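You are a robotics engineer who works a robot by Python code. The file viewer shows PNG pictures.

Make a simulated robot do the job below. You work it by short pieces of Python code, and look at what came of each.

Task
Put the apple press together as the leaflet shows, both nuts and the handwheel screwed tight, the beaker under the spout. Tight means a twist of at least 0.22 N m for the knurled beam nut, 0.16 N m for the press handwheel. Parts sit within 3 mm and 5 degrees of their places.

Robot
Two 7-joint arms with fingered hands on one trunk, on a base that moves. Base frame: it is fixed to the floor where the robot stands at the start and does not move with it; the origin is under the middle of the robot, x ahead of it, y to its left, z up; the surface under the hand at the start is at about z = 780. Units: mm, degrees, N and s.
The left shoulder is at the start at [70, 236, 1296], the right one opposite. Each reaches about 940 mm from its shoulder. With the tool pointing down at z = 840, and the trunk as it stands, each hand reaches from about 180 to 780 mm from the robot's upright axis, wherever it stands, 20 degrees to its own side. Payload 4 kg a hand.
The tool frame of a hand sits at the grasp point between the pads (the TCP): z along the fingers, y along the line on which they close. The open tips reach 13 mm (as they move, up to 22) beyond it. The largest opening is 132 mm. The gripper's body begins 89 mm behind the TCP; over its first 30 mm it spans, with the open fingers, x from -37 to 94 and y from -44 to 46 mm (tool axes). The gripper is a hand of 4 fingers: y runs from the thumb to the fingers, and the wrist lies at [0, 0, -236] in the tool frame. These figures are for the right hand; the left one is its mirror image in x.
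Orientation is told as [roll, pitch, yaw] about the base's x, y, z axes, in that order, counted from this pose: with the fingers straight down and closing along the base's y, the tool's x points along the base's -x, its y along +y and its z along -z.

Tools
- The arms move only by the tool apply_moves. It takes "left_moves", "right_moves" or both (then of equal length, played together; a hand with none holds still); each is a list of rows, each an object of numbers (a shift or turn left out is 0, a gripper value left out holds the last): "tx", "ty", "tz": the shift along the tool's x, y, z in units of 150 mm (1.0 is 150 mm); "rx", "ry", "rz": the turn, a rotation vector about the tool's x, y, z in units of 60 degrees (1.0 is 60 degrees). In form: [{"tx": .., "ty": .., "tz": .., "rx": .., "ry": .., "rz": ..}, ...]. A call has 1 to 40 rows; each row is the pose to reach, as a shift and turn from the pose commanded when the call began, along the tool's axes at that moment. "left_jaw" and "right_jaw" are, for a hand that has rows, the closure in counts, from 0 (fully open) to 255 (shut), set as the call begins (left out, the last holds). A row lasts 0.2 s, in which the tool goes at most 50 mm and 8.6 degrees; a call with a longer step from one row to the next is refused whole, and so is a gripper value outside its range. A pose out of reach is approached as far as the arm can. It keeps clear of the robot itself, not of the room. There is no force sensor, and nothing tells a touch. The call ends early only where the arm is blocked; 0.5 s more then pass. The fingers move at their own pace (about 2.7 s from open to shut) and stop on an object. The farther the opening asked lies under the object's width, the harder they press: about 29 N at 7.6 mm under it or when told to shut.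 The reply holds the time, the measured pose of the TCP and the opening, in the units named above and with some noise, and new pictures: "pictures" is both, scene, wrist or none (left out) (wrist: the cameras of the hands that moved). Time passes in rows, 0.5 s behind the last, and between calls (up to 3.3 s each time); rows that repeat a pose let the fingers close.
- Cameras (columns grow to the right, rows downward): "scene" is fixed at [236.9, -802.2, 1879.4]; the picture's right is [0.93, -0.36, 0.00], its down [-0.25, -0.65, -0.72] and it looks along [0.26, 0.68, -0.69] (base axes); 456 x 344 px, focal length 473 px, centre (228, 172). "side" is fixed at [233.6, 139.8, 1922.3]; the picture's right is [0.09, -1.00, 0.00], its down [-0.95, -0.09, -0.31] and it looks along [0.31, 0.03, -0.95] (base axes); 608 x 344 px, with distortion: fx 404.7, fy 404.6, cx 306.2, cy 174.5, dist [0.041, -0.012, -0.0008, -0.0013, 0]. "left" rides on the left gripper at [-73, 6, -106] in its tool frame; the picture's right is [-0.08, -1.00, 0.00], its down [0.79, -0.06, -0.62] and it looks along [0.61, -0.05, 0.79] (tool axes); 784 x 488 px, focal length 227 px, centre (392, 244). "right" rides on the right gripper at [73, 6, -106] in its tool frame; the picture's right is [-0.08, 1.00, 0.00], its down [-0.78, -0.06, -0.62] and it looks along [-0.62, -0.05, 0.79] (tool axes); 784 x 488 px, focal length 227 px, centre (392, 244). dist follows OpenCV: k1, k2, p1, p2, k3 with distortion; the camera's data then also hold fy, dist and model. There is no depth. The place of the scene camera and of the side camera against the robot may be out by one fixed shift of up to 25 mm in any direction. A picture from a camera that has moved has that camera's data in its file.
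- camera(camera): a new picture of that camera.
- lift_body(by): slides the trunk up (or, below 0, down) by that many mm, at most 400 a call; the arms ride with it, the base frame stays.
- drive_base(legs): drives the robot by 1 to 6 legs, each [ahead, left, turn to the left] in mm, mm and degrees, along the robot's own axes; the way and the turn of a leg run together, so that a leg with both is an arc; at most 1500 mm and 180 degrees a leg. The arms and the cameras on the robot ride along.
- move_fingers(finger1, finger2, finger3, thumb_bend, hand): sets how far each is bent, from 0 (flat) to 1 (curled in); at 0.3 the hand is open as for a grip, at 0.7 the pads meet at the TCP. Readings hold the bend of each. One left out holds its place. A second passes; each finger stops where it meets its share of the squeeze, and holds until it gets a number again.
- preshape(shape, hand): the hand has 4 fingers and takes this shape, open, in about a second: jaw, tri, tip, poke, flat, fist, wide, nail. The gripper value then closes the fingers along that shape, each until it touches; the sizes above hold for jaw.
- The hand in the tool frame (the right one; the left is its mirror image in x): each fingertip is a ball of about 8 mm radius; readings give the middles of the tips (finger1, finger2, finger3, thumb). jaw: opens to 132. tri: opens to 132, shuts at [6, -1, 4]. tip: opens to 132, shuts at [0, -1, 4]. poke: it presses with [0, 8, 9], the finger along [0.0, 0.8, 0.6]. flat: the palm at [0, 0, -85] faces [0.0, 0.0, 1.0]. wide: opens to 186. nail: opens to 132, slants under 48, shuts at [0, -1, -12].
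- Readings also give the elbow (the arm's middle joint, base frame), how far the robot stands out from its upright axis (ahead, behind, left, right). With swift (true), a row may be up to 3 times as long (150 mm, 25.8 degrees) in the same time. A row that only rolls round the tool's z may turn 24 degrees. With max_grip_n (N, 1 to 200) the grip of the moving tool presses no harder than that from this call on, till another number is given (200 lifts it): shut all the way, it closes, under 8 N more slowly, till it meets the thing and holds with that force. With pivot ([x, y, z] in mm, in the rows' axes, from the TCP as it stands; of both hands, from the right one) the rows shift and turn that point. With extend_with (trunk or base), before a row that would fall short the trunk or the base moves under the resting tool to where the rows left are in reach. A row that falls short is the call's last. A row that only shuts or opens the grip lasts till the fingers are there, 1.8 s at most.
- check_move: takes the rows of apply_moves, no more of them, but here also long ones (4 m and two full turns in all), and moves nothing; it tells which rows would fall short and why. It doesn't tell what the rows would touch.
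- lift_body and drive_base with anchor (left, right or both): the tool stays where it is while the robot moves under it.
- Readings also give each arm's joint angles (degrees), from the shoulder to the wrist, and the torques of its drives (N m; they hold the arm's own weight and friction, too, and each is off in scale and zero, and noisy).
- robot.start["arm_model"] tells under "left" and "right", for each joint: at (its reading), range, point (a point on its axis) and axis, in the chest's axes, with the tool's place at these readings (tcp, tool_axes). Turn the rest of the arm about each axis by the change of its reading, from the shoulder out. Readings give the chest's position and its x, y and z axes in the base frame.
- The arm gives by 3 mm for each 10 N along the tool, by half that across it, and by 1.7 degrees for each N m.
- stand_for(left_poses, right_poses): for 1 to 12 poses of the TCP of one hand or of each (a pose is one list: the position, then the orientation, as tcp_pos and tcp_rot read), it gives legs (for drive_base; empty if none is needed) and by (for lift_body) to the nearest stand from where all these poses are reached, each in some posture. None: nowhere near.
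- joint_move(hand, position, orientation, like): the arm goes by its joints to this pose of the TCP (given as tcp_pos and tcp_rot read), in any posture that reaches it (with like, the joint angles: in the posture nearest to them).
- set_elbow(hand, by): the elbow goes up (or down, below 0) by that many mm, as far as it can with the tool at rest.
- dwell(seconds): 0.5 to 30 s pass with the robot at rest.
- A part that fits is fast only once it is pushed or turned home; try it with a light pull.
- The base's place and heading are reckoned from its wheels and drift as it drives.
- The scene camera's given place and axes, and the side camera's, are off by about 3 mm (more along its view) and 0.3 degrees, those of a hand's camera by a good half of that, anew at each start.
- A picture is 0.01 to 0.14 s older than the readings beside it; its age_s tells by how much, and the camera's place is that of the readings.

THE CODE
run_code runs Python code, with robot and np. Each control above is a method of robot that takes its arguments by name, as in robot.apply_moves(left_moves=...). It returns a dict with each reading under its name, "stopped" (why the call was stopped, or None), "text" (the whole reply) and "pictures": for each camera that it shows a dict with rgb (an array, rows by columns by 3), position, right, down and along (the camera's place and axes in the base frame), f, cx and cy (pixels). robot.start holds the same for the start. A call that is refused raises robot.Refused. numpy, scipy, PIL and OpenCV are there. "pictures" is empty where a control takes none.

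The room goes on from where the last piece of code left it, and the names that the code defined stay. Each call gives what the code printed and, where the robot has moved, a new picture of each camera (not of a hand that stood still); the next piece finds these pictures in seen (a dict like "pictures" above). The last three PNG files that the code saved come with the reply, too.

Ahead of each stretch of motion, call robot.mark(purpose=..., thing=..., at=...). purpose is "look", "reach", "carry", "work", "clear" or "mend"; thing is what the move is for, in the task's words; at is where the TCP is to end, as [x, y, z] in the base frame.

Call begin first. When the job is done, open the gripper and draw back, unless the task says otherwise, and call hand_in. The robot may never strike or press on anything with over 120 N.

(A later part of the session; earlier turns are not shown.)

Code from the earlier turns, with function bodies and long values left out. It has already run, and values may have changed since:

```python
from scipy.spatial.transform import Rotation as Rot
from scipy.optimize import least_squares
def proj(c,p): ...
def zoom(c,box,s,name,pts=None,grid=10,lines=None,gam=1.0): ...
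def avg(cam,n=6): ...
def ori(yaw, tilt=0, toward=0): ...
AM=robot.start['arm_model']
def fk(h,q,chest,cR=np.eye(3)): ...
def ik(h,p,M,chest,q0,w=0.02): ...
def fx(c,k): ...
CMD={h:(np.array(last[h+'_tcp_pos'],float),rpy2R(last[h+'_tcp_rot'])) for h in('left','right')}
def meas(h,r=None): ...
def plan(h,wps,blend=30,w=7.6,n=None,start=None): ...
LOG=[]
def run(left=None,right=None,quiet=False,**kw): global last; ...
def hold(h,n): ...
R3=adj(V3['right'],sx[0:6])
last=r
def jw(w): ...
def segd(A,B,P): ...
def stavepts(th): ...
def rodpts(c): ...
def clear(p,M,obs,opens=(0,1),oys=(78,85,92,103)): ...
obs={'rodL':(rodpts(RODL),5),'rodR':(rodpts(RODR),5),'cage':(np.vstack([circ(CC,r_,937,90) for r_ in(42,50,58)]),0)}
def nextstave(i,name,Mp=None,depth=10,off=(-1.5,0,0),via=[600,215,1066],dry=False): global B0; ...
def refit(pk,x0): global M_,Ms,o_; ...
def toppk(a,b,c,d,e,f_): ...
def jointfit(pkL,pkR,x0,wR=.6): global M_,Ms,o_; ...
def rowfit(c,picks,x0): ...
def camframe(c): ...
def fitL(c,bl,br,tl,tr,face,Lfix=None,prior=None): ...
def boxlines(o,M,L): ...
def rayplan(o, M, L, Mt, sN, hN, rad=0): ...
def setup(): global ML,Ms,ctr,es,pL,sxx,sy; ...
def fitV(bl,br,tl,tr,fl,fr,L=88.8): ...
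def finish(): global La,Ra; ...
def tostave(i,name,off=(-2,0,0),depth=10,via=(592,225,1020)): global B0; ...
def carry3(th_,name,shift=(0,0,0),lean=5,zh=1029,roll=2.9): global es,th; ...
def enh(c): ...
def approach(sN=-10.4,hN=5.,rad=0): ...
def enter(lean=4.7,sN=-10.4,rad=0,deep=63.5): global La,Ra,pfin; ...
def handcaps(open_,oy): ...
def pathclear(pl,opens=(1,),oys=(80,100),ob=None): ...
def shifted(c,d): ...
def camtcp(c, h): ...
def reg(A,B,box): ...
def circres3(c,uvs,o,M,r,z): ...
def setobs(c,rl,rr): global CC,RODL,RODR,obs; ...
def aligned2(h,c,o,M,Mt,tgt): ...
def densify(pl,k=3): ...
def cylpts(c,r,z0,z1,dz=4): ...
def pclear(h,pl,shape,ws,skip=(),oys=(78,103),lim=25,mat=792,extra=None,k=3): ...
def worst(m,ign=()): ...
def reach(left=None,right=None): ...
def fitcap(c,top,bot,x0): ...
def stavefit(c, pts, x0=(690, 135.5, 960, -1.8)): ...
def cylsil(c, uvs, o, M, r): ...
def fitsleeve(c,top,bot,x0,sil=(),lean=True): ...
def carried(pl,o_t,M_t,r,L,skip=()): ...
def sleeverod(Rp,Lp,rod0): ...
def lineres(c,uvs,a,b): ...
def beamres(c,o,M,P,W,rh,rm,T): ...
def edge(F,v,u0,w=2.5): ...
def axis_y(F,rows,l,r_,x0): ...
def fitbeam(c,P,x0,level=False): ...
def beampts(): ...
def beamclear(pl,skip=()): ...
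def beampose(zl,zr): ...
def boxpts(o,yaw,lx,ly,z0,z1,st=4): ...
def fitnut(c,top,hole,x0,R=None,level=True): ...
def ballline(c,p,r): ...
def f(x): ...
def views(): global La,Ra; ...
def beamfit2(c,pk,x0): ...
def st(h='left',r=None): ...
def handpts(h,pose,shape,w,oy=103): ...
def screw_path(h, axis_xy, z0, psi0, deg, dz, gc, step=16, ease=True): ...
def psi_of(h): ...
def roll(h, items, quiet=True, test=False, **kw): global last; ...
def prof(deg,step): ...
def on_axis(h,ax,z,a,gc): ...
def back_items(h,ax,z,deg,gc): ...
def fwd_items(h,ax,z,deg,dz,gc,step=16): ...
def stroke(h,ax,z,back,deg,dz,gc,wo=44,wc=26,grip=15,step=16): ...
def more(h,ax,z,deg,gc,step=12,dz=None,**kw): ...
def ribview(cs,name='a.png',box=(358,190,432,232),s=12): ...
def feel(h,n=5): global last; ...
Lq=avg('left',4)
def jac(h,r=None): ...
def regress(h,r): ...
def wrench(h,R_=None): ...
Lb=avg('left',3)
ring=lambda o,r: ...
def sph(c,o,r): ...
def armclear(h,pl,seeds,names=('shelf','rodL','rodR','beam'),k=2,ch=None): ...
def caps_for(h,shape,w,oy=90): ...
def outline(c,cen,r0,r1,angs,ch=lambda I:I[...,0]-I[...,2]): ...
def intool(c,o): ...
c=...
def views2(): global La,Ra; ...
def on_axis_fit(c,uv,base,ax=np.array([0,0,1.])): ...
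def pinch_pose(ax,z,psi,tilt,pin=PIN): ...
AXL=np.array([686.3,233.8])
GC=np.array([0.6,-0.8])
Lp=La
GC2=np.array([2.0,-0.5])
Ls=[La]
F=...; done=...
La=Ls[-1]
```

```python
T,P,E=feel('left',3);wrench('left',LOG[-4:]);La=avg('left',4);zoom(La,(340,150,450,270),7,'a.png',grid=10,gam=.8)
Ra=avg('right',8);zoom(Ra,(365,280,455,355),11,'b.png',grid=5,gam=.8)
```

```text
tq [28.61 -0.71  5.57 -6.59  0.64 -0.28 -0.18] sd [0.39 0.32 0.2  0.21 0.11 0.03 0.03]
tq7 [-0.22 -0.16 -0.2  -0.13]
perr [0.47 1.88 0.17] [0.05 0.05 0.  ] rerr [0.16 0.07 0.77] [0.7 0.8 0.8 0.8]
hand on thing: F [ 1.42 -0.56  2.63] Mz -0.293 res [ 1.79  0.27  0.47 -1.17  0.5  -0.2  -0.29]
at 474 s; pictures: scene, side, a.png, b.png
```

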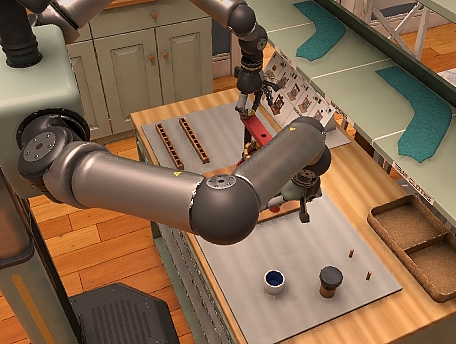

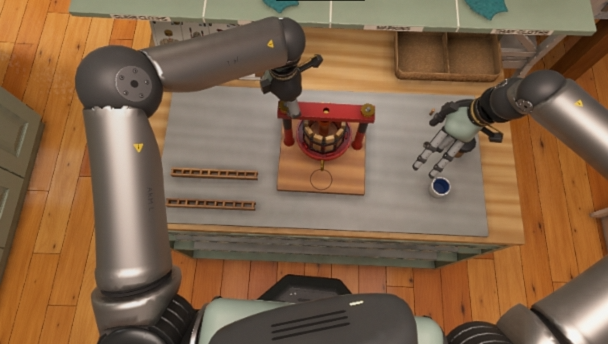

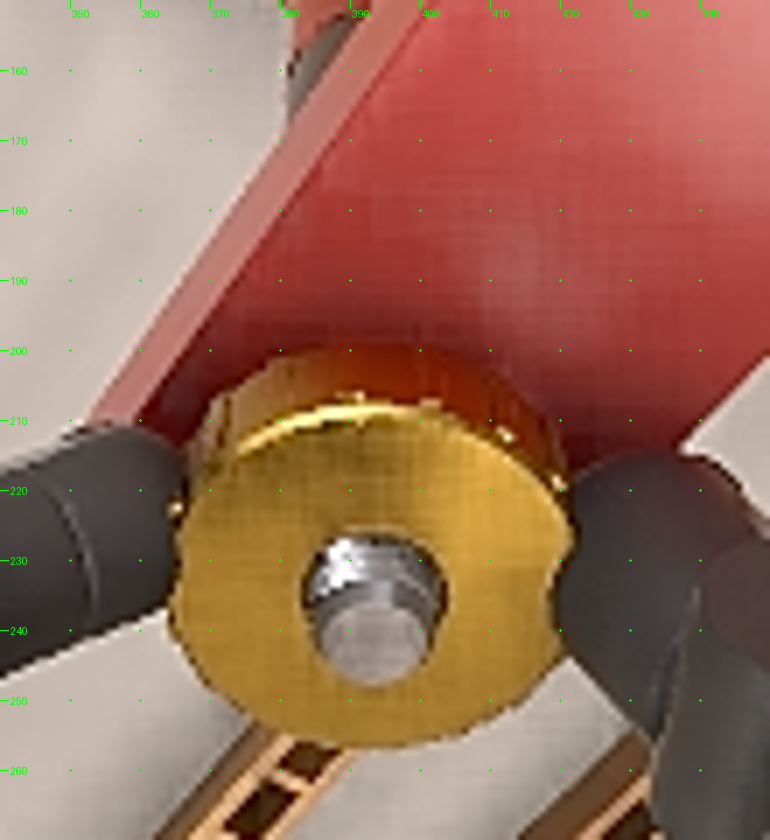

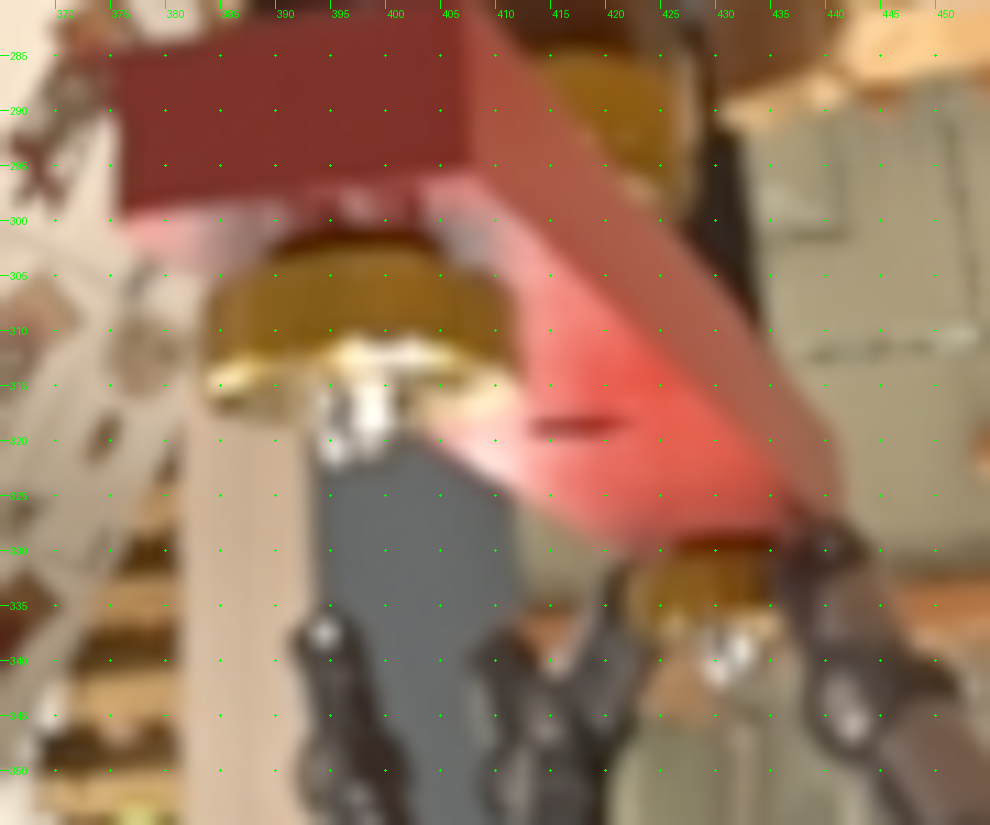

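```python
more('left',AXL,CMD['left'][0][2],4,GC2,step=3);wrench('left');st()
Rw=avg('right',8);Sc=fx(avg('scene',6),'scene');Sd=fx(avg('side',6),'side')
WH=np.array([706.5,-264,864.])
u,v=proj(Rw,WH-[0,0,35])[0];print(u,v);zoom(Rw,(max(0,u-70),max(0,v-70),u+70,v+70),6,'a.png',lines=[ring(WH,27)],gam=.7)
u,v=proj(Sc,WH-[0,0,35])[0];zoom(Sc,(u-22,v-24,u+22,v+24),16,'b.png',lines=[ring(WH,27)],gam=.7,grid=5)
c=Ls[0];u,v=proj(c,WH-[0,0,35])[0];print(u,v);zoom(c,(u-60,v-40,min(784,u+65),v+40),8,'c.png',lines=[ring(WH,27)],gam=.7)
```

```text
psi -62 j7 -167.5 tq7 -0.21 yawerr 1.00 w 28.1 [-0.2, 20.3, 4.1] [-0.3, -22.0, 2.4]
hand on thing: F [ 0.61 -1.79  3.41] Mz -0.322 res [ 1.14  0.03  1.59 -1.05  0.75  0.06 -0.33]
t 474.3 pos [688.3, 234.0, 1032.2] err [0.6 1.7 0.1] rot [-0.1, 0.2, -61.0] rerr [0.1 0.2 1. ] w 28.1 
  q [122.1, 10.7, -135.9, 86.0, -52.9, 33.9, -167.5] tq [27.84, -0.97, 6.6, -6.5, 0.89, -0.02, -0.21] 
  tips [[-23.7, 78.4, 3.7], [-0.2, 20.3, 4.1], [23.2, 78.2, 4.5], [-0.3, -22.0, 2.4]]
197.0916724912521 -191.43682794738822
Traceback (most recent call last):
  File "code235", line 5, in <module>
    u,v=proj(Rw,WH-[0,0,35])[0];print(u,v);zoom(Rw,(max(0,u-70),max(0,v-70),u+70,v+70),6,'a.png',lines=[ring(WH,27)],gam=.7)
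                                           ~~~~^^^^^^^^^^^^^^^^^^^^^^^^^^^^^^^^^^^^^^^^^^^^^^^^^^^^^^^^^^^^^^^^^^^^^^^^^^^^^
  File "code2", line 36, in zoom
    im=Image.fromarray(img).crop(box);im=im.resize((int(im.width*s),int(im.height*s)),Image.BICUBIC)
ValueError: Coordinate 'lower' is less than 'upper'
at 474 s; pictures: scene, left, side
```

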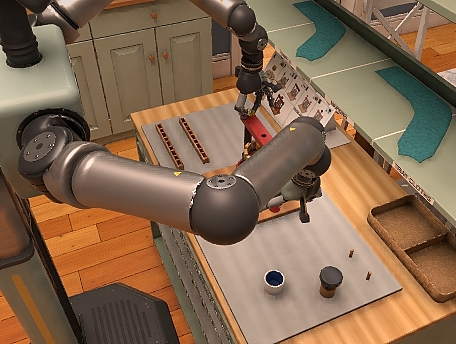

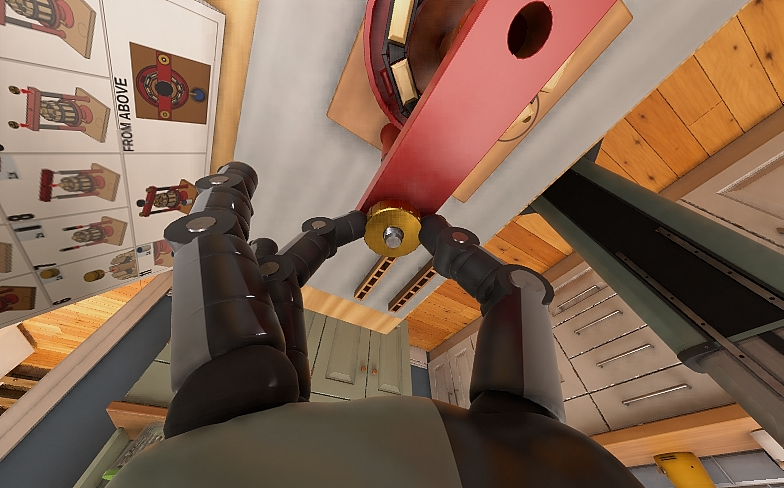

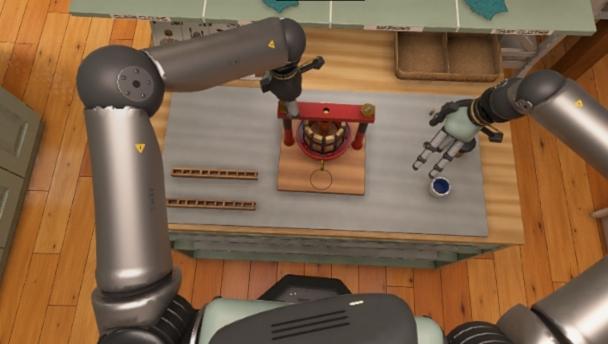

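```python
u,v=proj(Sc,WH-[0,0,35])[0];zoom(Sc,(u-22,v-24,u+22,v+24),16,'b.png',lines=[ring(WH,27)],gam=.7,grid=5)
c=Ls[0];u,v=proj(c,WH-[0,0,35])[0];print(u,v);zoom(c,(u-60,v-40,min(784,u+65),v+40),8,'c.png',lines=[ring(WH,27)],gam=.7)
cands=[]
for r in LOG:
    for k,c in (r.get('pictures') or {}).items():
        if k in('left','right'):
            d=WH-np.array(c['position']);z=d@np.array(c['along']);u,v=proj(c,WH)[0]
            if z>0 and 20<u<764 and 20<v<400: cands.append((r['time_s'],k,round(np.linalg.norm(d)),round(u),round(v)))
print(cands)
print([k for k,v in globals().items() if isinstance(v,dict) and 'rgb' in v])
```

```text
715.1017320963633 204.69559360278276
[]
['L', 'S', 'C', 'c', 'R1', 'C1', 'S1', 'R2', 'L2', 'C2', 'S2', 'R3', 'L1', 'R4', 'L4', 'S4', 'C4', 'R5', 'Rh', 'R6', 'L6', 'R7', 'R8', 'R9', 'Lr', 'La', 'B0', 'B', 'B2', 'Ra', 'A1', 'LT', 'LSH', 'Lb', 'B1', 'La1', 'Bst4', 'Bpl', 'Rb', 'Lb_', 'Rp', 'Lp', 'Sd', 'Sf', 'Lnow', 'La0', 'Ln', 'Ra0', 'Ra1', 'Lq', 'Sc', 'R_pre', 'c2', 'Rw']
at 474 s; pictures: b.png, c.png
```

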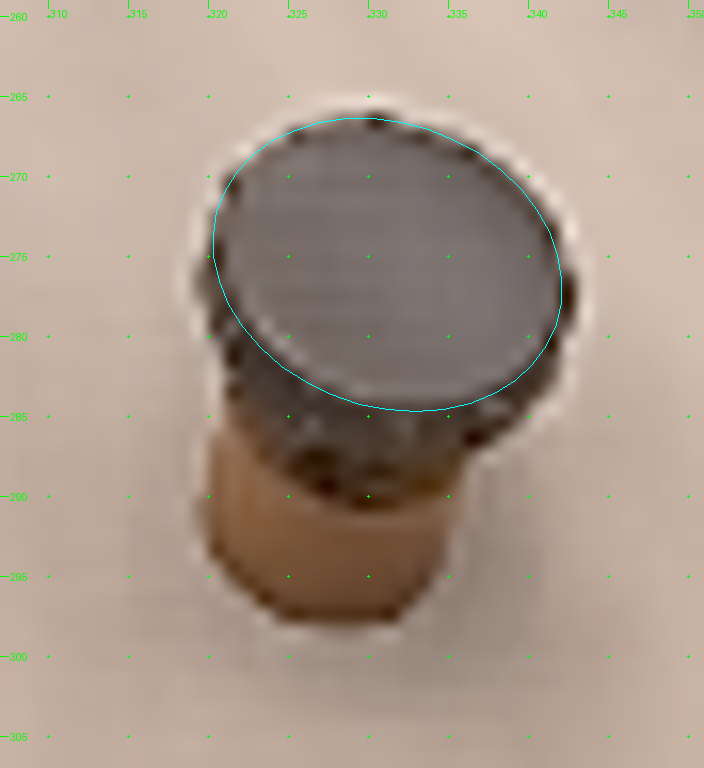

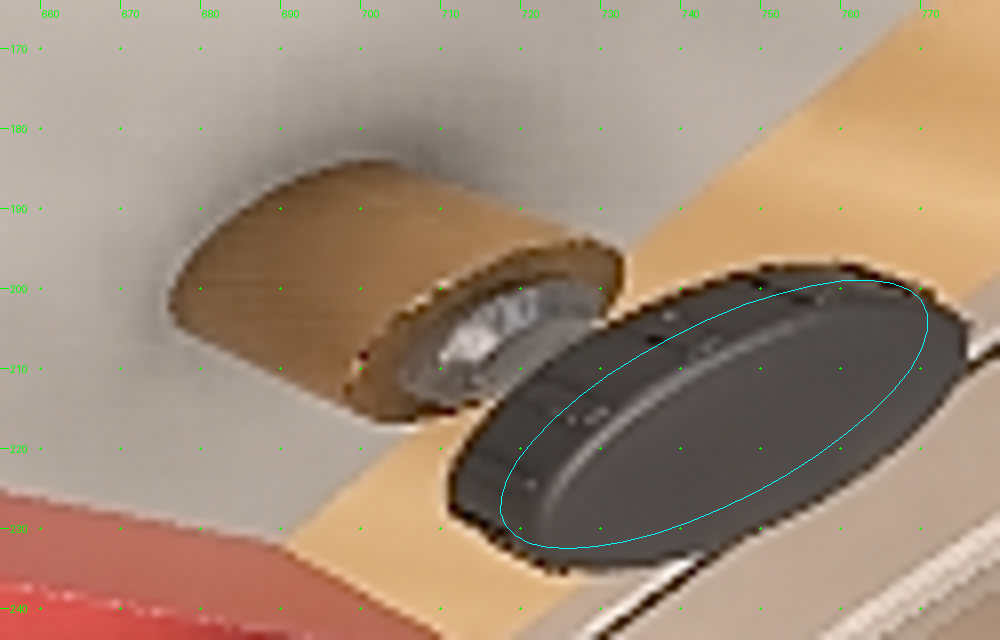

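```python
ims=[]
for nm in ['Lq','La0','Lr','LT','LSH','Lnow','Ln','Lb_','L6','L4','R1','R2','R3','R4','R5','R6','R7','R8','R9','Rh','Rb','Lp']:
    c=globals()[nm]
    if c['rgb'].shape[1]!=784: continue
    d=WH-np.array(c['position']);z=d@np.array(c['along']);u,v=proj(c,WH-[0,0,30])[0]
    if z>0 and 20<u<764 and 20<v<400: print(nm,np.round(c['position']),round(np.linalg.norm(d)),round(u),round(v))
c=Lq;u,v=proj(c,WH-[0,0,35])[0];zoom(c,(u-30,v-32,u+30,v+32),12,'a.png',lines=[ring(WH,27)],gam=.7,grid=5)
c=seen['left'] if 'left' in seen else La
zoom(La,(0,80,200,290),5,'b.png',gam=.9,grid=0)
```

```text
Lq [ 694.  110. 1139.] 464 397 296
La0 [ 746.   87. 1146.] 452 513 259
Lr [ 476.  400. 1090.] 738 444 382
LT [ -74.    5. -106.] 1274 430 253
Lnow [ 681.  236. 1165.] 584 380 307
Lb_ [ 617.  503. 1075.] 801 345 292
L6 [ 475.  400. 1089.] 738 445 383
L4 [ 474.  401. 1091.] 740 446 383
R2 [ 626. -114. 1022.] 232 190 151
R3 [ 574. -126.  961.] 214 175 252
R5 [ 573. -127. 1002.] 236 213 223
Rh [ 575. -128. 1019.] 244 223 209
Lp [ 757.  263. 1139.] 596 662 250
at 474 s; pictures: a.png, b.png
```

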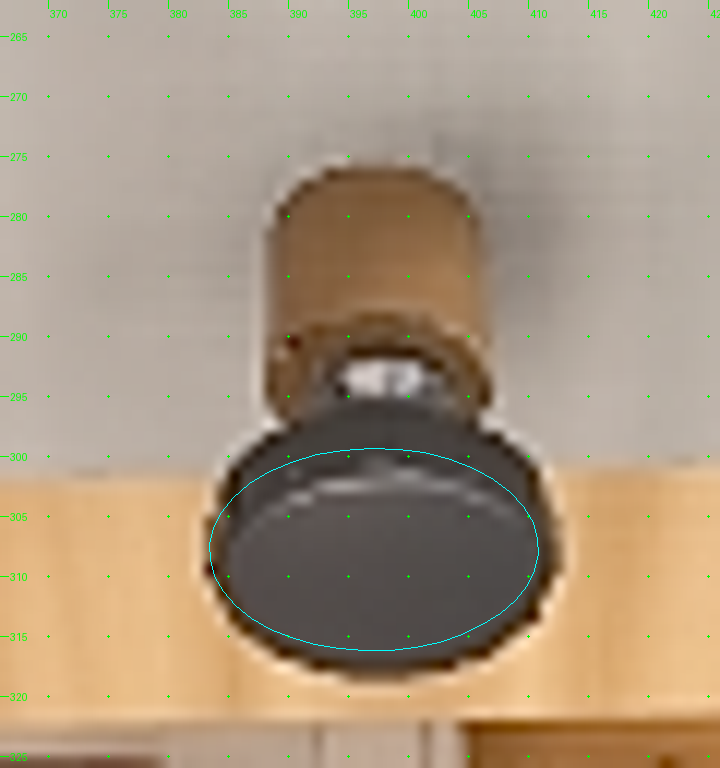

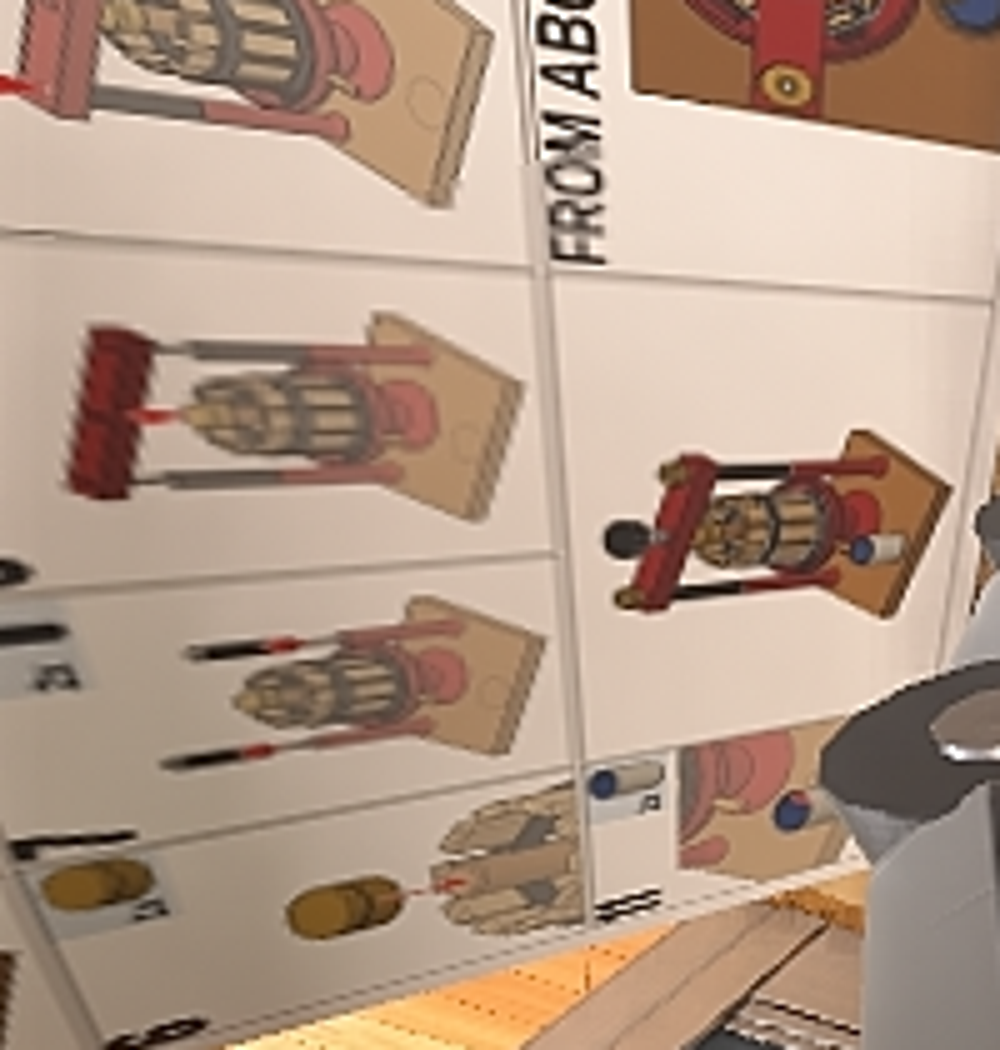

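```python
for nm,f in(('R3','a.png'),('R2','b.png'),('R5','c.png')):
    c=globals()[nm];u,v=proj(c,WH-[0,0,30])[0];zoom(c,(u-75,v-65,u+70,v+70),6,f,lines=[ring(WH,27)],gam=.6,grid=10)
```

```text
at 474 s; pictures: a.png, b.png, c.png
```

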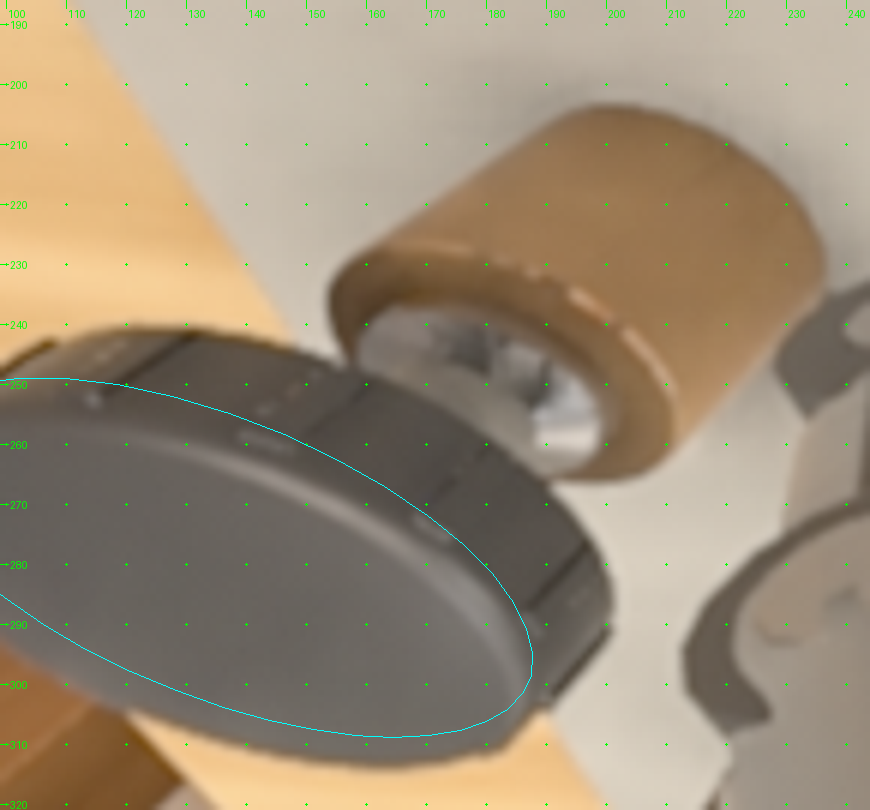

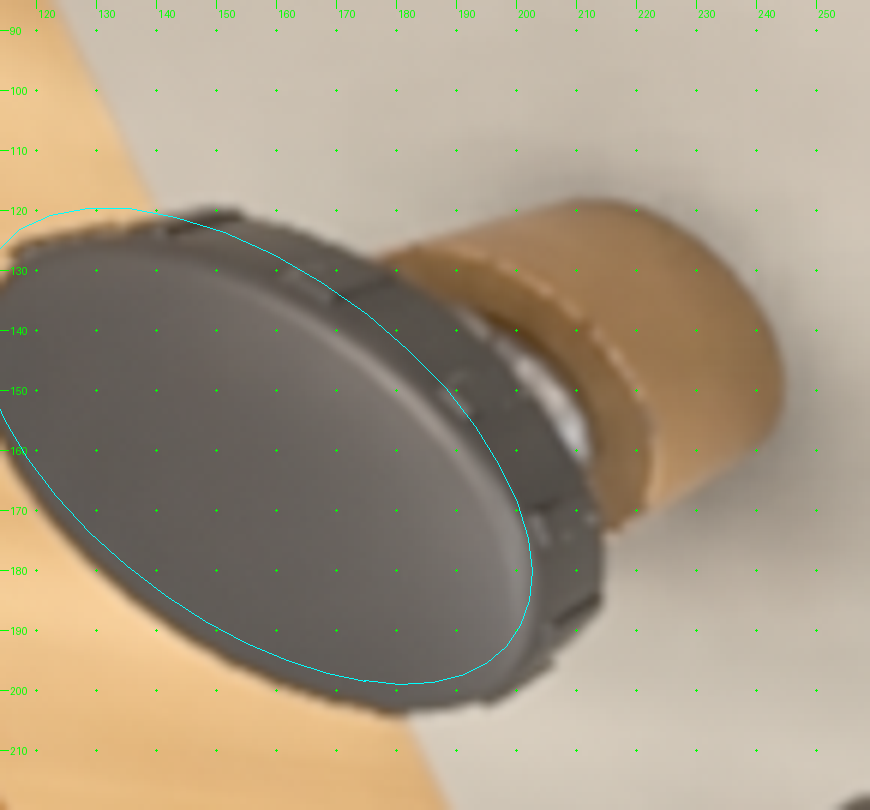

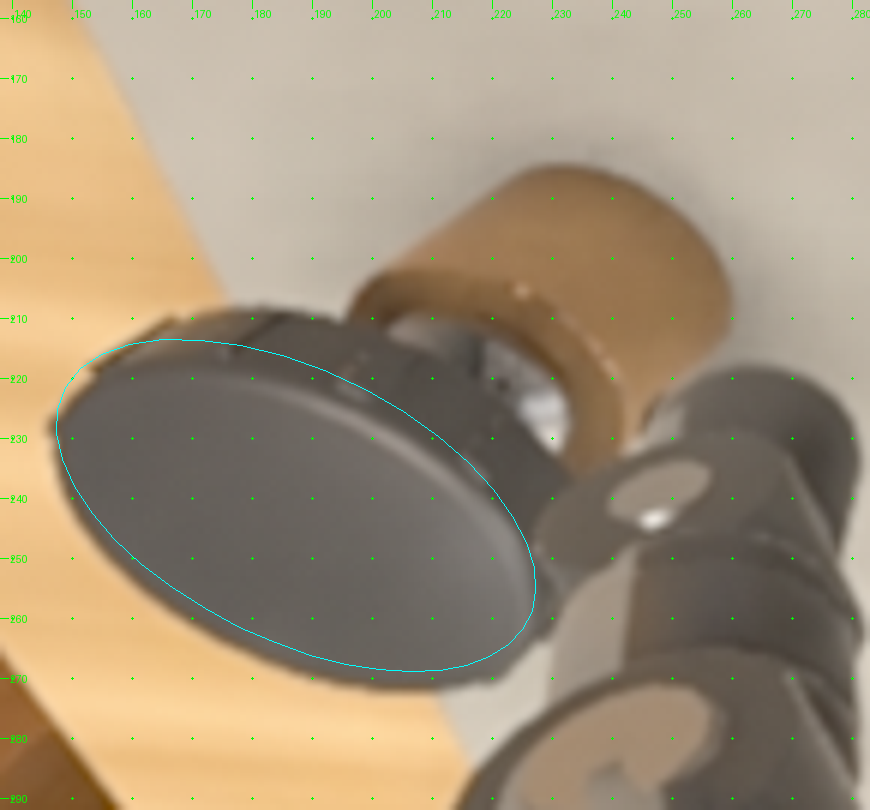

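```python
I3=np.eye(3)
tops={'R3':[(105,255.5),(125,258.5),(145,264.5),(162,273),(176,284),(184,295),(185.5,304),(178,312.5),(163,314),(145,312),(125,306),(105,297)],
'R2':[(135,127),(150,129.5),(166,139),(181,151),(192,165),(198.5,180),(199,192),(180,204),(165,201),(150,194),(135,183),(120,167)],
'R5':[(147,229),(151,222),(165,218.5),(183,221.5),(200,229),(214,240),(223,252),(225,262),(206,272),(190,270),(170,262),(155,249)],
'Lq':[(397.7,301.8),(398,318.7),(384,309.5),(411.7,309.5)]}
def f(x): return np.concatenate([circres3(globals()[k],v,x[:3],I3,x[3],0)*(2 if k=='Lq' else 1) for k,v in tops.items()])
s=least_squares(f,np.r_[WH,27]);print('wheel top',s.x,np.sqrt(np.mean(s.fun**2)));W0=s.x[:3];RW=s.x[3]
for k in('R3','R2','R5'):
    s=least_squares(lambda x:circres3(globals()[k],tops[k],x,I3,RW,0),W0);print(k,s.x)
def fz(c,uv,o,r0):
    s=least_squares(lambda x:circres3(c,uv,np.r_[o[:2],x[0]],I3,x[1],0),[o[2],r0]);return s.x,np.sqrt(np.mean(s.fun**2))
W3=least_squares(lambda x:circres3(R3,tops['R3'],x,I3,RW,0),W0).x
print('wheel bottom',fz(R3,[(105,243.5),(123,240.3),(140,242.5),(155,246.5),(170,253.5),(185,263),(196,275),(201,286)],W3-[0,0,12],27))
print('holder top',fz(R3,[(153.7,236),(157,229.5),(166,226.5),(180,228.5),(194,235),(205,244),(211,254),(210,262),(200,266.3)],W3-[0,0,32],18))
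print('holder bottom',fz(R3,[(193,205),(202,203.3),(214,206),(225,213),(233,222),(236.3,231)],W3-[0,0,75],18))
print('collar bottom',fz(R3,[(158.5,245),(161,239),(170,236.7),(182,240),(192,246),(198,254),(199,260)],W3-[0,0,32],12))
```

```text
wheel top [ 708.85 -264.25  866.69   26.52] 0.9816601264128889
R3 [ 705.99 -261.26  868.71]
R2 [ 710.83 -266.93  863.62]
R5 [ 709.72 -265.57  865.42]
wheel bottom (array([856.56,  27.67]), np.float64(0.278666629435446))
holder top (array([829.51,  18.85]), np.float64(0.3249105245881521))
holder bottom (array([795.43,  19.06]), np.float64(0.2920028908992411))
collar bottom (array([833.48,  12.96]), np.float64(0.23050344387833538))
at 474 s; pictures: none, as the robot has not moved
```

```python
print(AM['right']['range'])
ch=np.array(last['chest position']);q0=np.array(last['right_joint angles'])
W0=np.array([708.8,-264.3,866.])
for nm,p in(('holder',W0-[0,0,2.5]),('press',np.array([690,135,1055.]))):
    q=q0.copy()
    for ps in(76,120,160,200,240):
        q,e=ik('right',p,ori(ps),ch,q);print(nm,ps,np.round(q),round(e,1),np.round(fk('right',q,ch)[2][3]))
    q=q0.copy()
    for ps in(40,0,-40,-80):
        q,e=ik('right',p,ori(ps),ch,q);print(nm,ps,np.round(q),round(e,1))
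```

```text
[[-66.0, 170.0], [-23.0, 147.0], [-147.0, 147.0], [2.0, 144.0], [-84.0, 84.0], [-115.0, 115.0], [-172.0, 172.0]]
holder 76 [  98.   35. -136.   67.  -54.   21.  -40.] 0.0 [ 456. -299. 1315.]
holder 120 [ 102.   33. -145.   69.  -46.   25.  -79.] 0.0 [ 461. -289. 1332.]
holder 160 [ 102.   33. -145.   69.  -46.   25. -119.] 0.0 [ 461. -289. 1332.]
holder 200 [ 102.   33. -145.   69.  -46.   25. -159.] 0.0 [ 461. -289. 1332.]
holder 240 [ 106.   31. -145.   84.  -48.    8. -170.] 89.0 [ 462. -280. 1353.]
holder 40 [  95.   37. -128.   65.  -59.   18.   -9.] 0.0
holder 0 [  91.   39. -119.   63.  -65.   13.   27.] 0.0
holder -40 [  87.   40. -111.   61.  -69.    9.   64.] 0.0
holder -80 [  84.   40. -103.   59.  -73.    5.  101.] 0.0
press 76 [ 113.   -3. -119.   66.  -71.   33.   -7.] 0.0 [ 483.  -69. 1416.]
press 120 [ 118.   -5. -128.   70.  -60.   40.  -44.] 0.0 [ 472.  -61. 1439.]
press 160 [ 122.   -7. -136.   73.  -48.   44.  -76.] 0.0 [ 460.  -50. 1458.]
press 200 [ 126.  -10. -144.   76.  -35.   48. -108.] 0.0 [ 448.  -37. 1474.]
press 240 [ 126.  -11. -145.   76.  -34.   48. -147.] 0.0 [ 447.  -35. 1475.]
press 40 [ 110.   -3. -114.   64.  -77.   29.   25.] 0.0
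press 0 [ 107.   -2. -108.   61.  -82.   24.   62.] 0.0
press -40 [ 107.   -2. -108.   61.  -82.   24.  102.] 0.0
press -80 [ 107.   -2. -108.   61.  -82.   24.  142.] 0.0
at 474 s; pictures: none, as the robot has not moved
```

```python
obs['nutL']=(cylpts((687.3,234.5),17.3,1023,1034.5),0)
obs['wheel']=(np.vstack([cylpts(W0,28,853,866),cylpts(W0,19,792,828)]),0)
PO=np.array([574,252,1024.]);MO=ori(135,22,315)
pL=CMD['left'][0]
plL=plan('left',[(pL+[0,0,38],ori(-56),22),(np.array([650,255,1080.]),ori(20,5,315)),(np.array([600,262,1060.]),ori(90,15,315)),(PO,MO)],blend=30)
PJ=np.array([0,-1.,4.3])
MW=ori(130);pw=W0-[0,0,6.5]-MW@PJ;pwa=pw+[0,0,42]
plR=plan('right',[(np.array([695,-235,965.]),ori(112,6,76)),(pwa,MW)],blend=60,n=len(plL))
print(len(plL),len(plR),pw)
print(pclear('left',plL,'tip',[48],oys=(85,103),lim=40))
print(pclear('right',plR+[(pw,MW)],'jaw',[72,132],lim=40))
print(reach(left=plL,right=plR))
# screwing envelope against the parked left hand
env=[(np.array([690,135,z]),ori(ps)) for z in(1050,1110) for ps in range(-100,260,20)]
print(worst(pclear('right',env,'jaw',[72],lim=90,skip=tuple(obs),extra=handpts('left',(PO,MO),'tip',48),k=1)),pclear('right',env[:18],'jaw',[72],lim=40,k=1))
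q,e=ik('left',PO,MO,ch,np.array([110,15,-120,85,-65,20,10.]));print(q,e,fk('left',q,ch)[2],PO+MO@[-73,6,-106])
```

```text
30 30 [ 708.03 -264.94  863.8 ]
{'rodL': (17.8, 'f2_0', 0.0), 'beam': (16.8, 'f2_0', 0.0), 'nutL': (6.9, 'f2_0', 0.0), 'slvL': (39.5, 'f2_0', 0.0)}
{'wheel': (7.2, 'th_0', 30.0)}
left hand would fall short: row 27, 28, 29, 30 (row 27: joint 3, 7 at its end (1 is at the shoulder); short by 3.0 mm and 150.0 degrees; another posture of the arm reaches the last pose; with extend_with the robot looks for a place from which the rows are in reach)
left fingertips at the last pose, as now bent (base frame): [[505.0, 211.0, 1012.0], [560.0, 236.0, 1020.0], [535.0, 181.0, 1029.0], [590.0, 267.0, 1021.0]]
right fingertips at the last pose, as now bent (base frame): [[642.0, -349.0, 919.0], [684.0, -283.0, 902.0], [614.0, -313.0, 919.0], [730.0, -245.0, 903.0]]
False
74.1 {'beam': (21.3, 'f23_0', 4.0), 'rodL': (36.4, 'f23_1', 4.0), 'nutL': (25.7, 'f23_0', 4.0), 'nutR': (26.5, 'f23_0', 13.0), 'rodR': (36.7, 'f23_1', 13.0), 'shelf': (34.6, 'cam', 14.0)}
[ 114.52   47.31 -116.47  127.92  -55.37   -3.88   33.65] 0.01068637513410125 [[ 159.5   281.2  1295.2 ]
 [ 159.53  354.5  1295.32]
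 [ 223.73  431.13 1324.95]
 [ 398.    590.73 1389.97]
 [ 495.72  336.56 1316.81]
 [ 511.42  314.68 1243.18]
 [ 525.99  300.05 1192.2 ]] [ 493.82  323.7  1094.94]
at 474 s; pictures: scene, side
```

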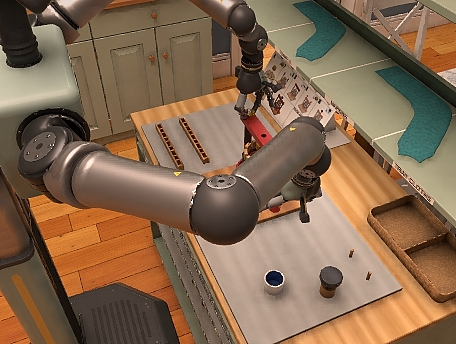

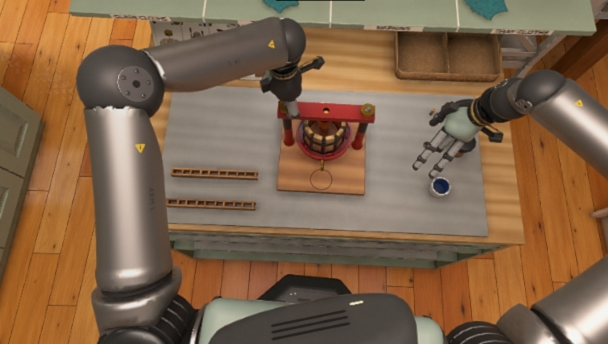

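```python
def torows(h,poses):
    p0,M0=CMD[h];out=[];prev=np.zeros(3)
    for p,M in poses:
        t=M0.T@(p-p0)/150;rv=np.degrees(Rot.from_matrix(M0.T@M).as_rotvec());n=np.linalg.norm(rv)
        if n>1e-6:
            alt=rv*(n-360)/n
            if np.linalg.norm(alt-prev)<np.linalg.norm(rv-prev): rv=alt
        prev=rv
        out.append(dict(zip(('tx','ty','tz','rx','ry','rz'),map(float,np.r_[t,rv/60]))))
    return out
print(reach(left=plL,right=plR))
for a in torows('left',plL)[-7:]: print({k:round(v,2) for k,v in a.items()})
```

```text
True
{'tx': 0.45, 'ty': -0.47, 'tz': -0.12, 'rx': 0.37, 'ry': -0.16, 'rz': -2.71}
{'tx': 0.46, 'ty': -0.5, 'tz': -0.08, 'rx': 0.42, 'ry': -0.15, 'rz': -2.82}
{'tx': 0.46, 'ty': -0.53, 'tz': -0.04, 'rx': 0.48, 'ry': -0.13, 'rz': -2.94}
{'tx': 0.47, 'ty': -0.56, 'tz': -0.0, 'rx': 0.53, 'ry': -0.12, 'rz': -3.05}
{'tx': 0.47, 'ty': -0.59, 'tz': 0.02, 'rx': 0.58, 'ry': -0.11, 'rz': -3.13}
{'tx': 0.47, 'ty': -0.6, 'tz': 0.04, 'rx': 0.61, 'ry': -0.1, 'rz': -3.19}
{'tx': 0.47, 'ty': -0.61, 'tz': 0.05, 'rx': 0.63, 'ry': -0.09, 'rz': -3.22}
at 474 s; pictures: scene, side
```

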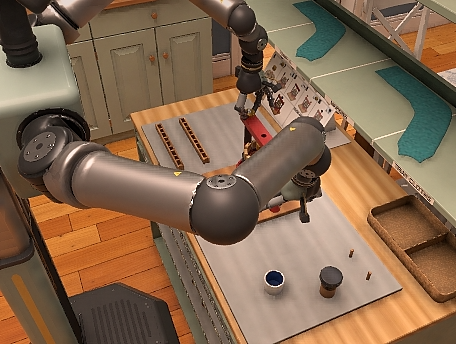

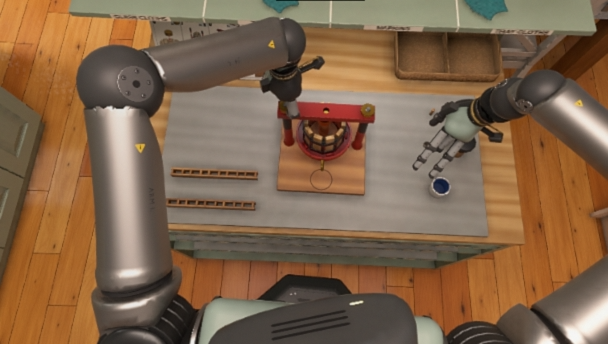

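```python
robot.mark(purpose='clear',thing='second knurled beam nut',at=list(map(float,CMD['left'][0])))
r=run(left=hold('left',1),left_jaw=jw(48),quiet=True);print(r['left_width'])
robot.mark(purpose='reach',thing='press handwheel',at=list(map(float,pwa)))
r=robot.preshape(shape='jaw',hand='right');last=r;LOG.append(r);print(r['right_width'],r['right_fingertips'])
r=run(left=plL,right=plR,right_jaw=jw(74),quiet=True);st('left');st('right')
Ra=avg('right',4);u,v=proj(Ra,W0)[0];zoom(Ra,(u-65,v-65,u+65,v+65),7,'a.png',lines=[ring(W0,26.5)],gam=.6)
```

```text
49.1
131.1 [[22.9, 74.1, 7.0], [0.3, 73.9, 6.0], [-23.1, 74.2, 5.1], [0.4, -71.4, 4.7]]
t 483.8 pos [573.7, 253.9, 1024.0] err [-0.3  1.9  0. ] rot [0.0, 21.7, 135.0] rerr [ 0.2  0.2 -0. ] w 49.1 
  q [107.8, 48.7, -107.5, 128.0, -61.5, -5.5, 33.2] tq [20.31, -3.53, 8.38, -2.24, 0.81, -0.19, 0.12] 
  tips [[-23.2, 101.6, -11.8], [-0.1, 32.5, 5.1], [23.2, 102.4, -12.2], [0.0, -33.2, 2.7]]
t 483.8 pos [706.8, -264.4, 907.0] err [-1.2  0.5  1.2] rot [0.2, -0.2, 129.9] rerr [ 0.   0.3 -0.1] w 73.8 
  q [98.2, 40.6, -122.7, 68.5, -66.2, 15.6, -100.4] tq [17.93, -2.68, 6.03, -1.53, 0.06, 0.03, 0.29] 
  tips [[23.0, 44.7, 6.0], [-0.4, 44.6, 6.3], [-23.4, 45.6, 5.1], [0.1, -46.4, 4.1]]
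at 484 s; pictures: scene, right, left, side, a.png
```

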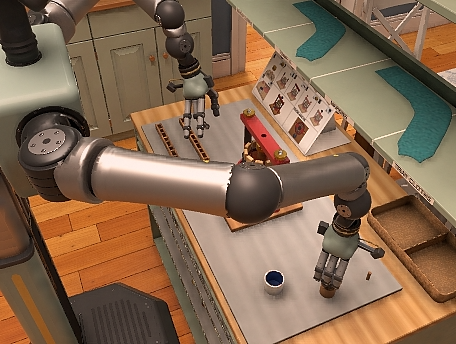

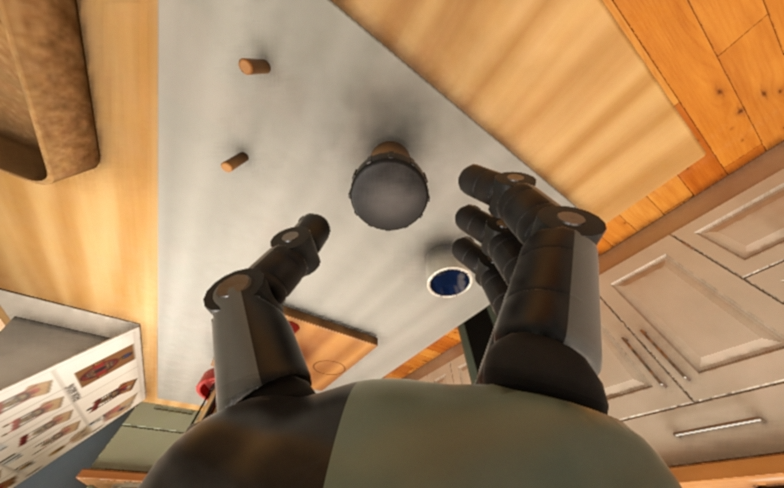

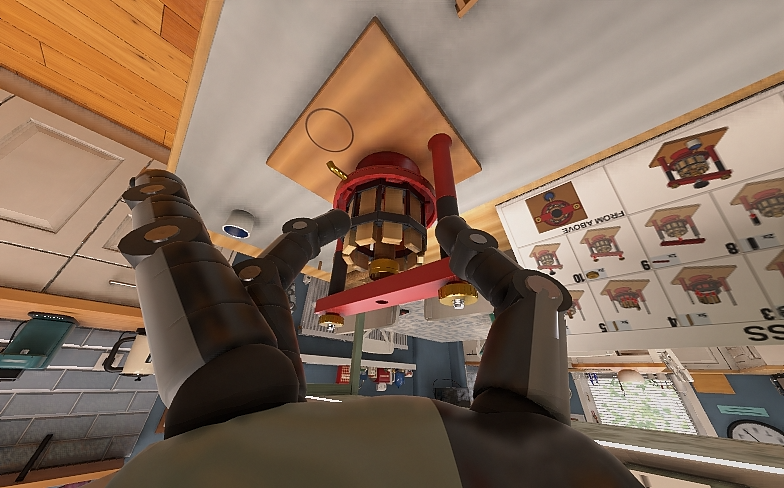

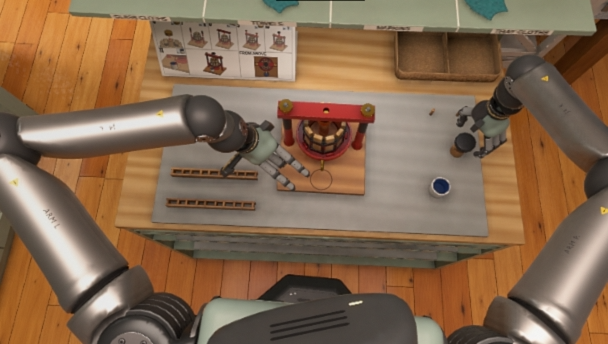

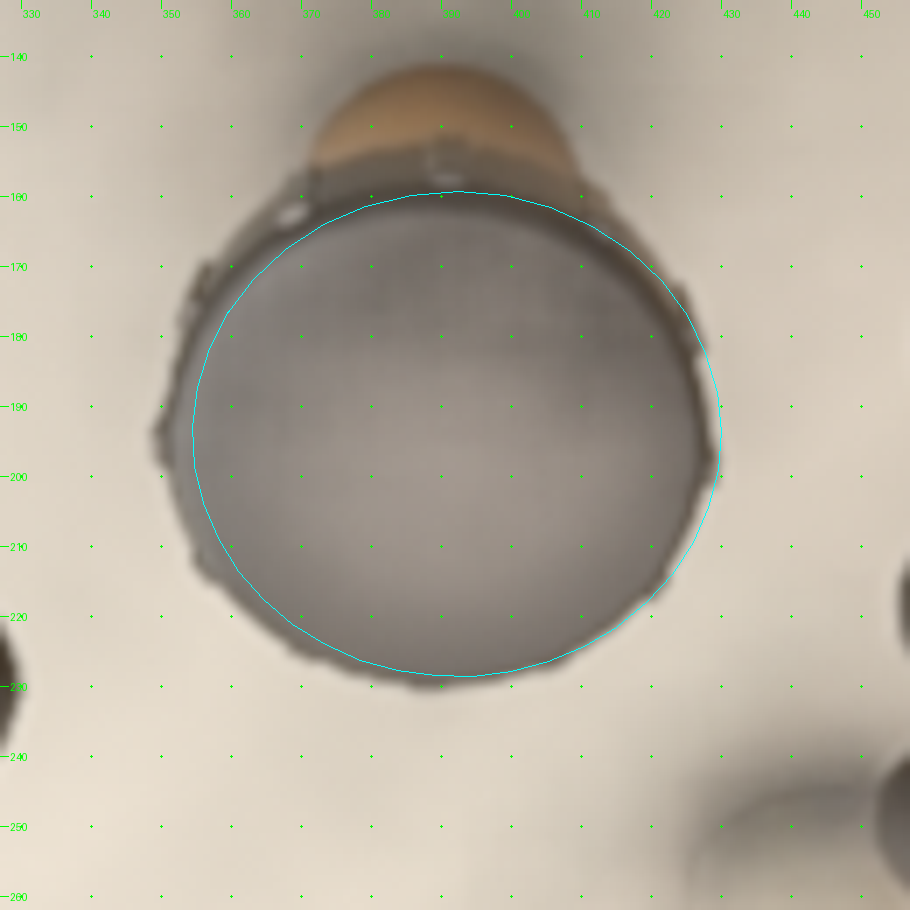

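```python
def toolpts(c,h,P):
    s=1 if h=='right' else -1
    Mt=np.array([[-0.08,s*1,0],[-s*0.785,-0.06,-0.62],[-s*0.615,-0.05,0.79]]);U,_,V=np.linalg.svd(Mt);Mt=U@V
    Mc=np.array([c['right'],c['down'],c['along']])
    return (np.array(P,float)-[s*73,6,-106])@Mt.T@Mc+c['position']
rim=[(350.7,188),(352,203),(360,216),(374,227),(380,228.7),(396,229.7),(411,224.5),(424,211),(427.7,190),(425.5,180)]
for R in(27,27.5,28):
    s=least_squares(lambda x:circres3(Ra,rim,x,I3,R,0),W0);print(R,s.x,np.sqrt(np.mean(s.fun**2)),meas('right')[1].T@(s.x-camtcp(Ra,'right')))
print(camtcp(Ra,'right'),meas('right')[0],CMD['right'][0])
M=meas('right')[1];pm=camtcp(Ra,'right')
zoom(Ra,(290,150,520,290),4.4,'a.png',gam=.6,lines=[sph(Ra,pm+M@np.array(t),8.5) for t in last['right_fingertips']])
```

```text
27 [ 710.67 -263.77  867.85] 0.3800965985645134 [ 1.3  -2.05 38.48]
27.5 [ 709.92 -262.66  865.18] 0.3800965985645349 [-0.02 -2.2  41.15]
28 [ 709.17 -261.54  862.5 ] 0.3800965985645191 [-1.35 -2.34 43.83]
[ 708.46 -264.1   906.34] [ 706.8 -264.4  907. ] [ 708.03 -264.94  905.8 ]
at 484 s; pictures: a.png
```

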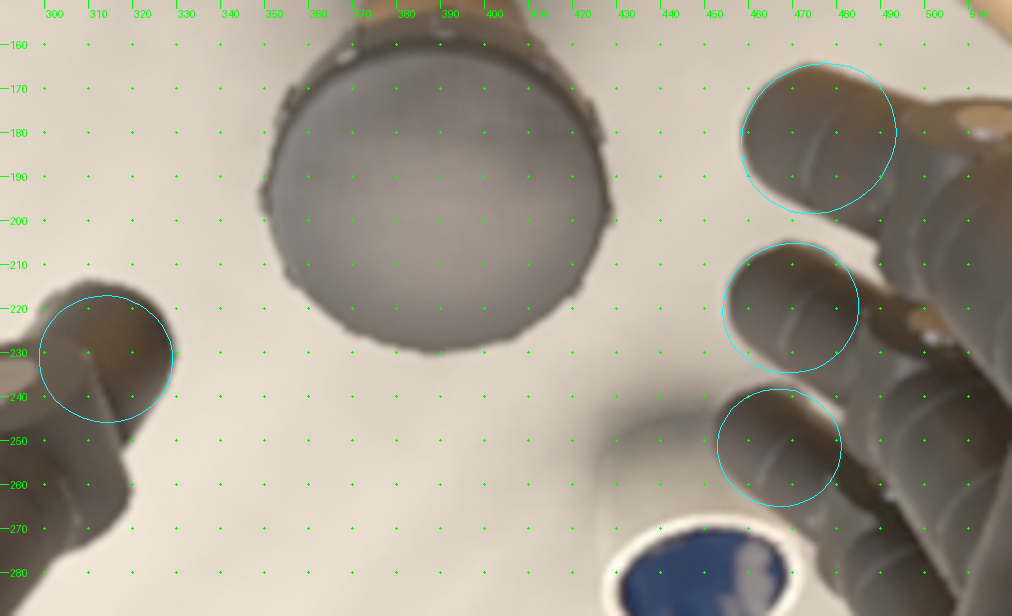

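```python
p,M=CMD['right'];pw=p+M@[0,-1.2,41.5]
robot.mark(purpose='reach',thing='press handwheel',at=list(map(float,pw)))
r=run(right=plan('right',[(pw,M,14)]),quiet=True);st('right')
Rb=avg('right',4)
rr=[(350.7,188)]
zoom(Rb,(300,150,500,300),5,'a.png',gam=.6,lines=[ring(np.array([709.9,-262.7,865.2]),27.5)])
```

```text
t 485.1 pos [708.3, -262.8, 866.5] err [-0.7  1.4  2.2] rot [0.2, -0.2, 129.9] rerr [ 0.   0.3 -0.1] w 73.8 
  q [93.3, 38.9, -122.9, 64.9, -62.5, 15.0, -100.7] tq [18.96, -0.69, 6.38, -1.36, 0.26, -0.05, 0.22] 
  tips [[23.0, 44.7, 6.0], [-0.4, 44.6, 6.3], [-23.4, 45.6, 5.1], [0.1, -46.4, 4.1]]
at 485 s; pictures: scene, right, side, a.png
```

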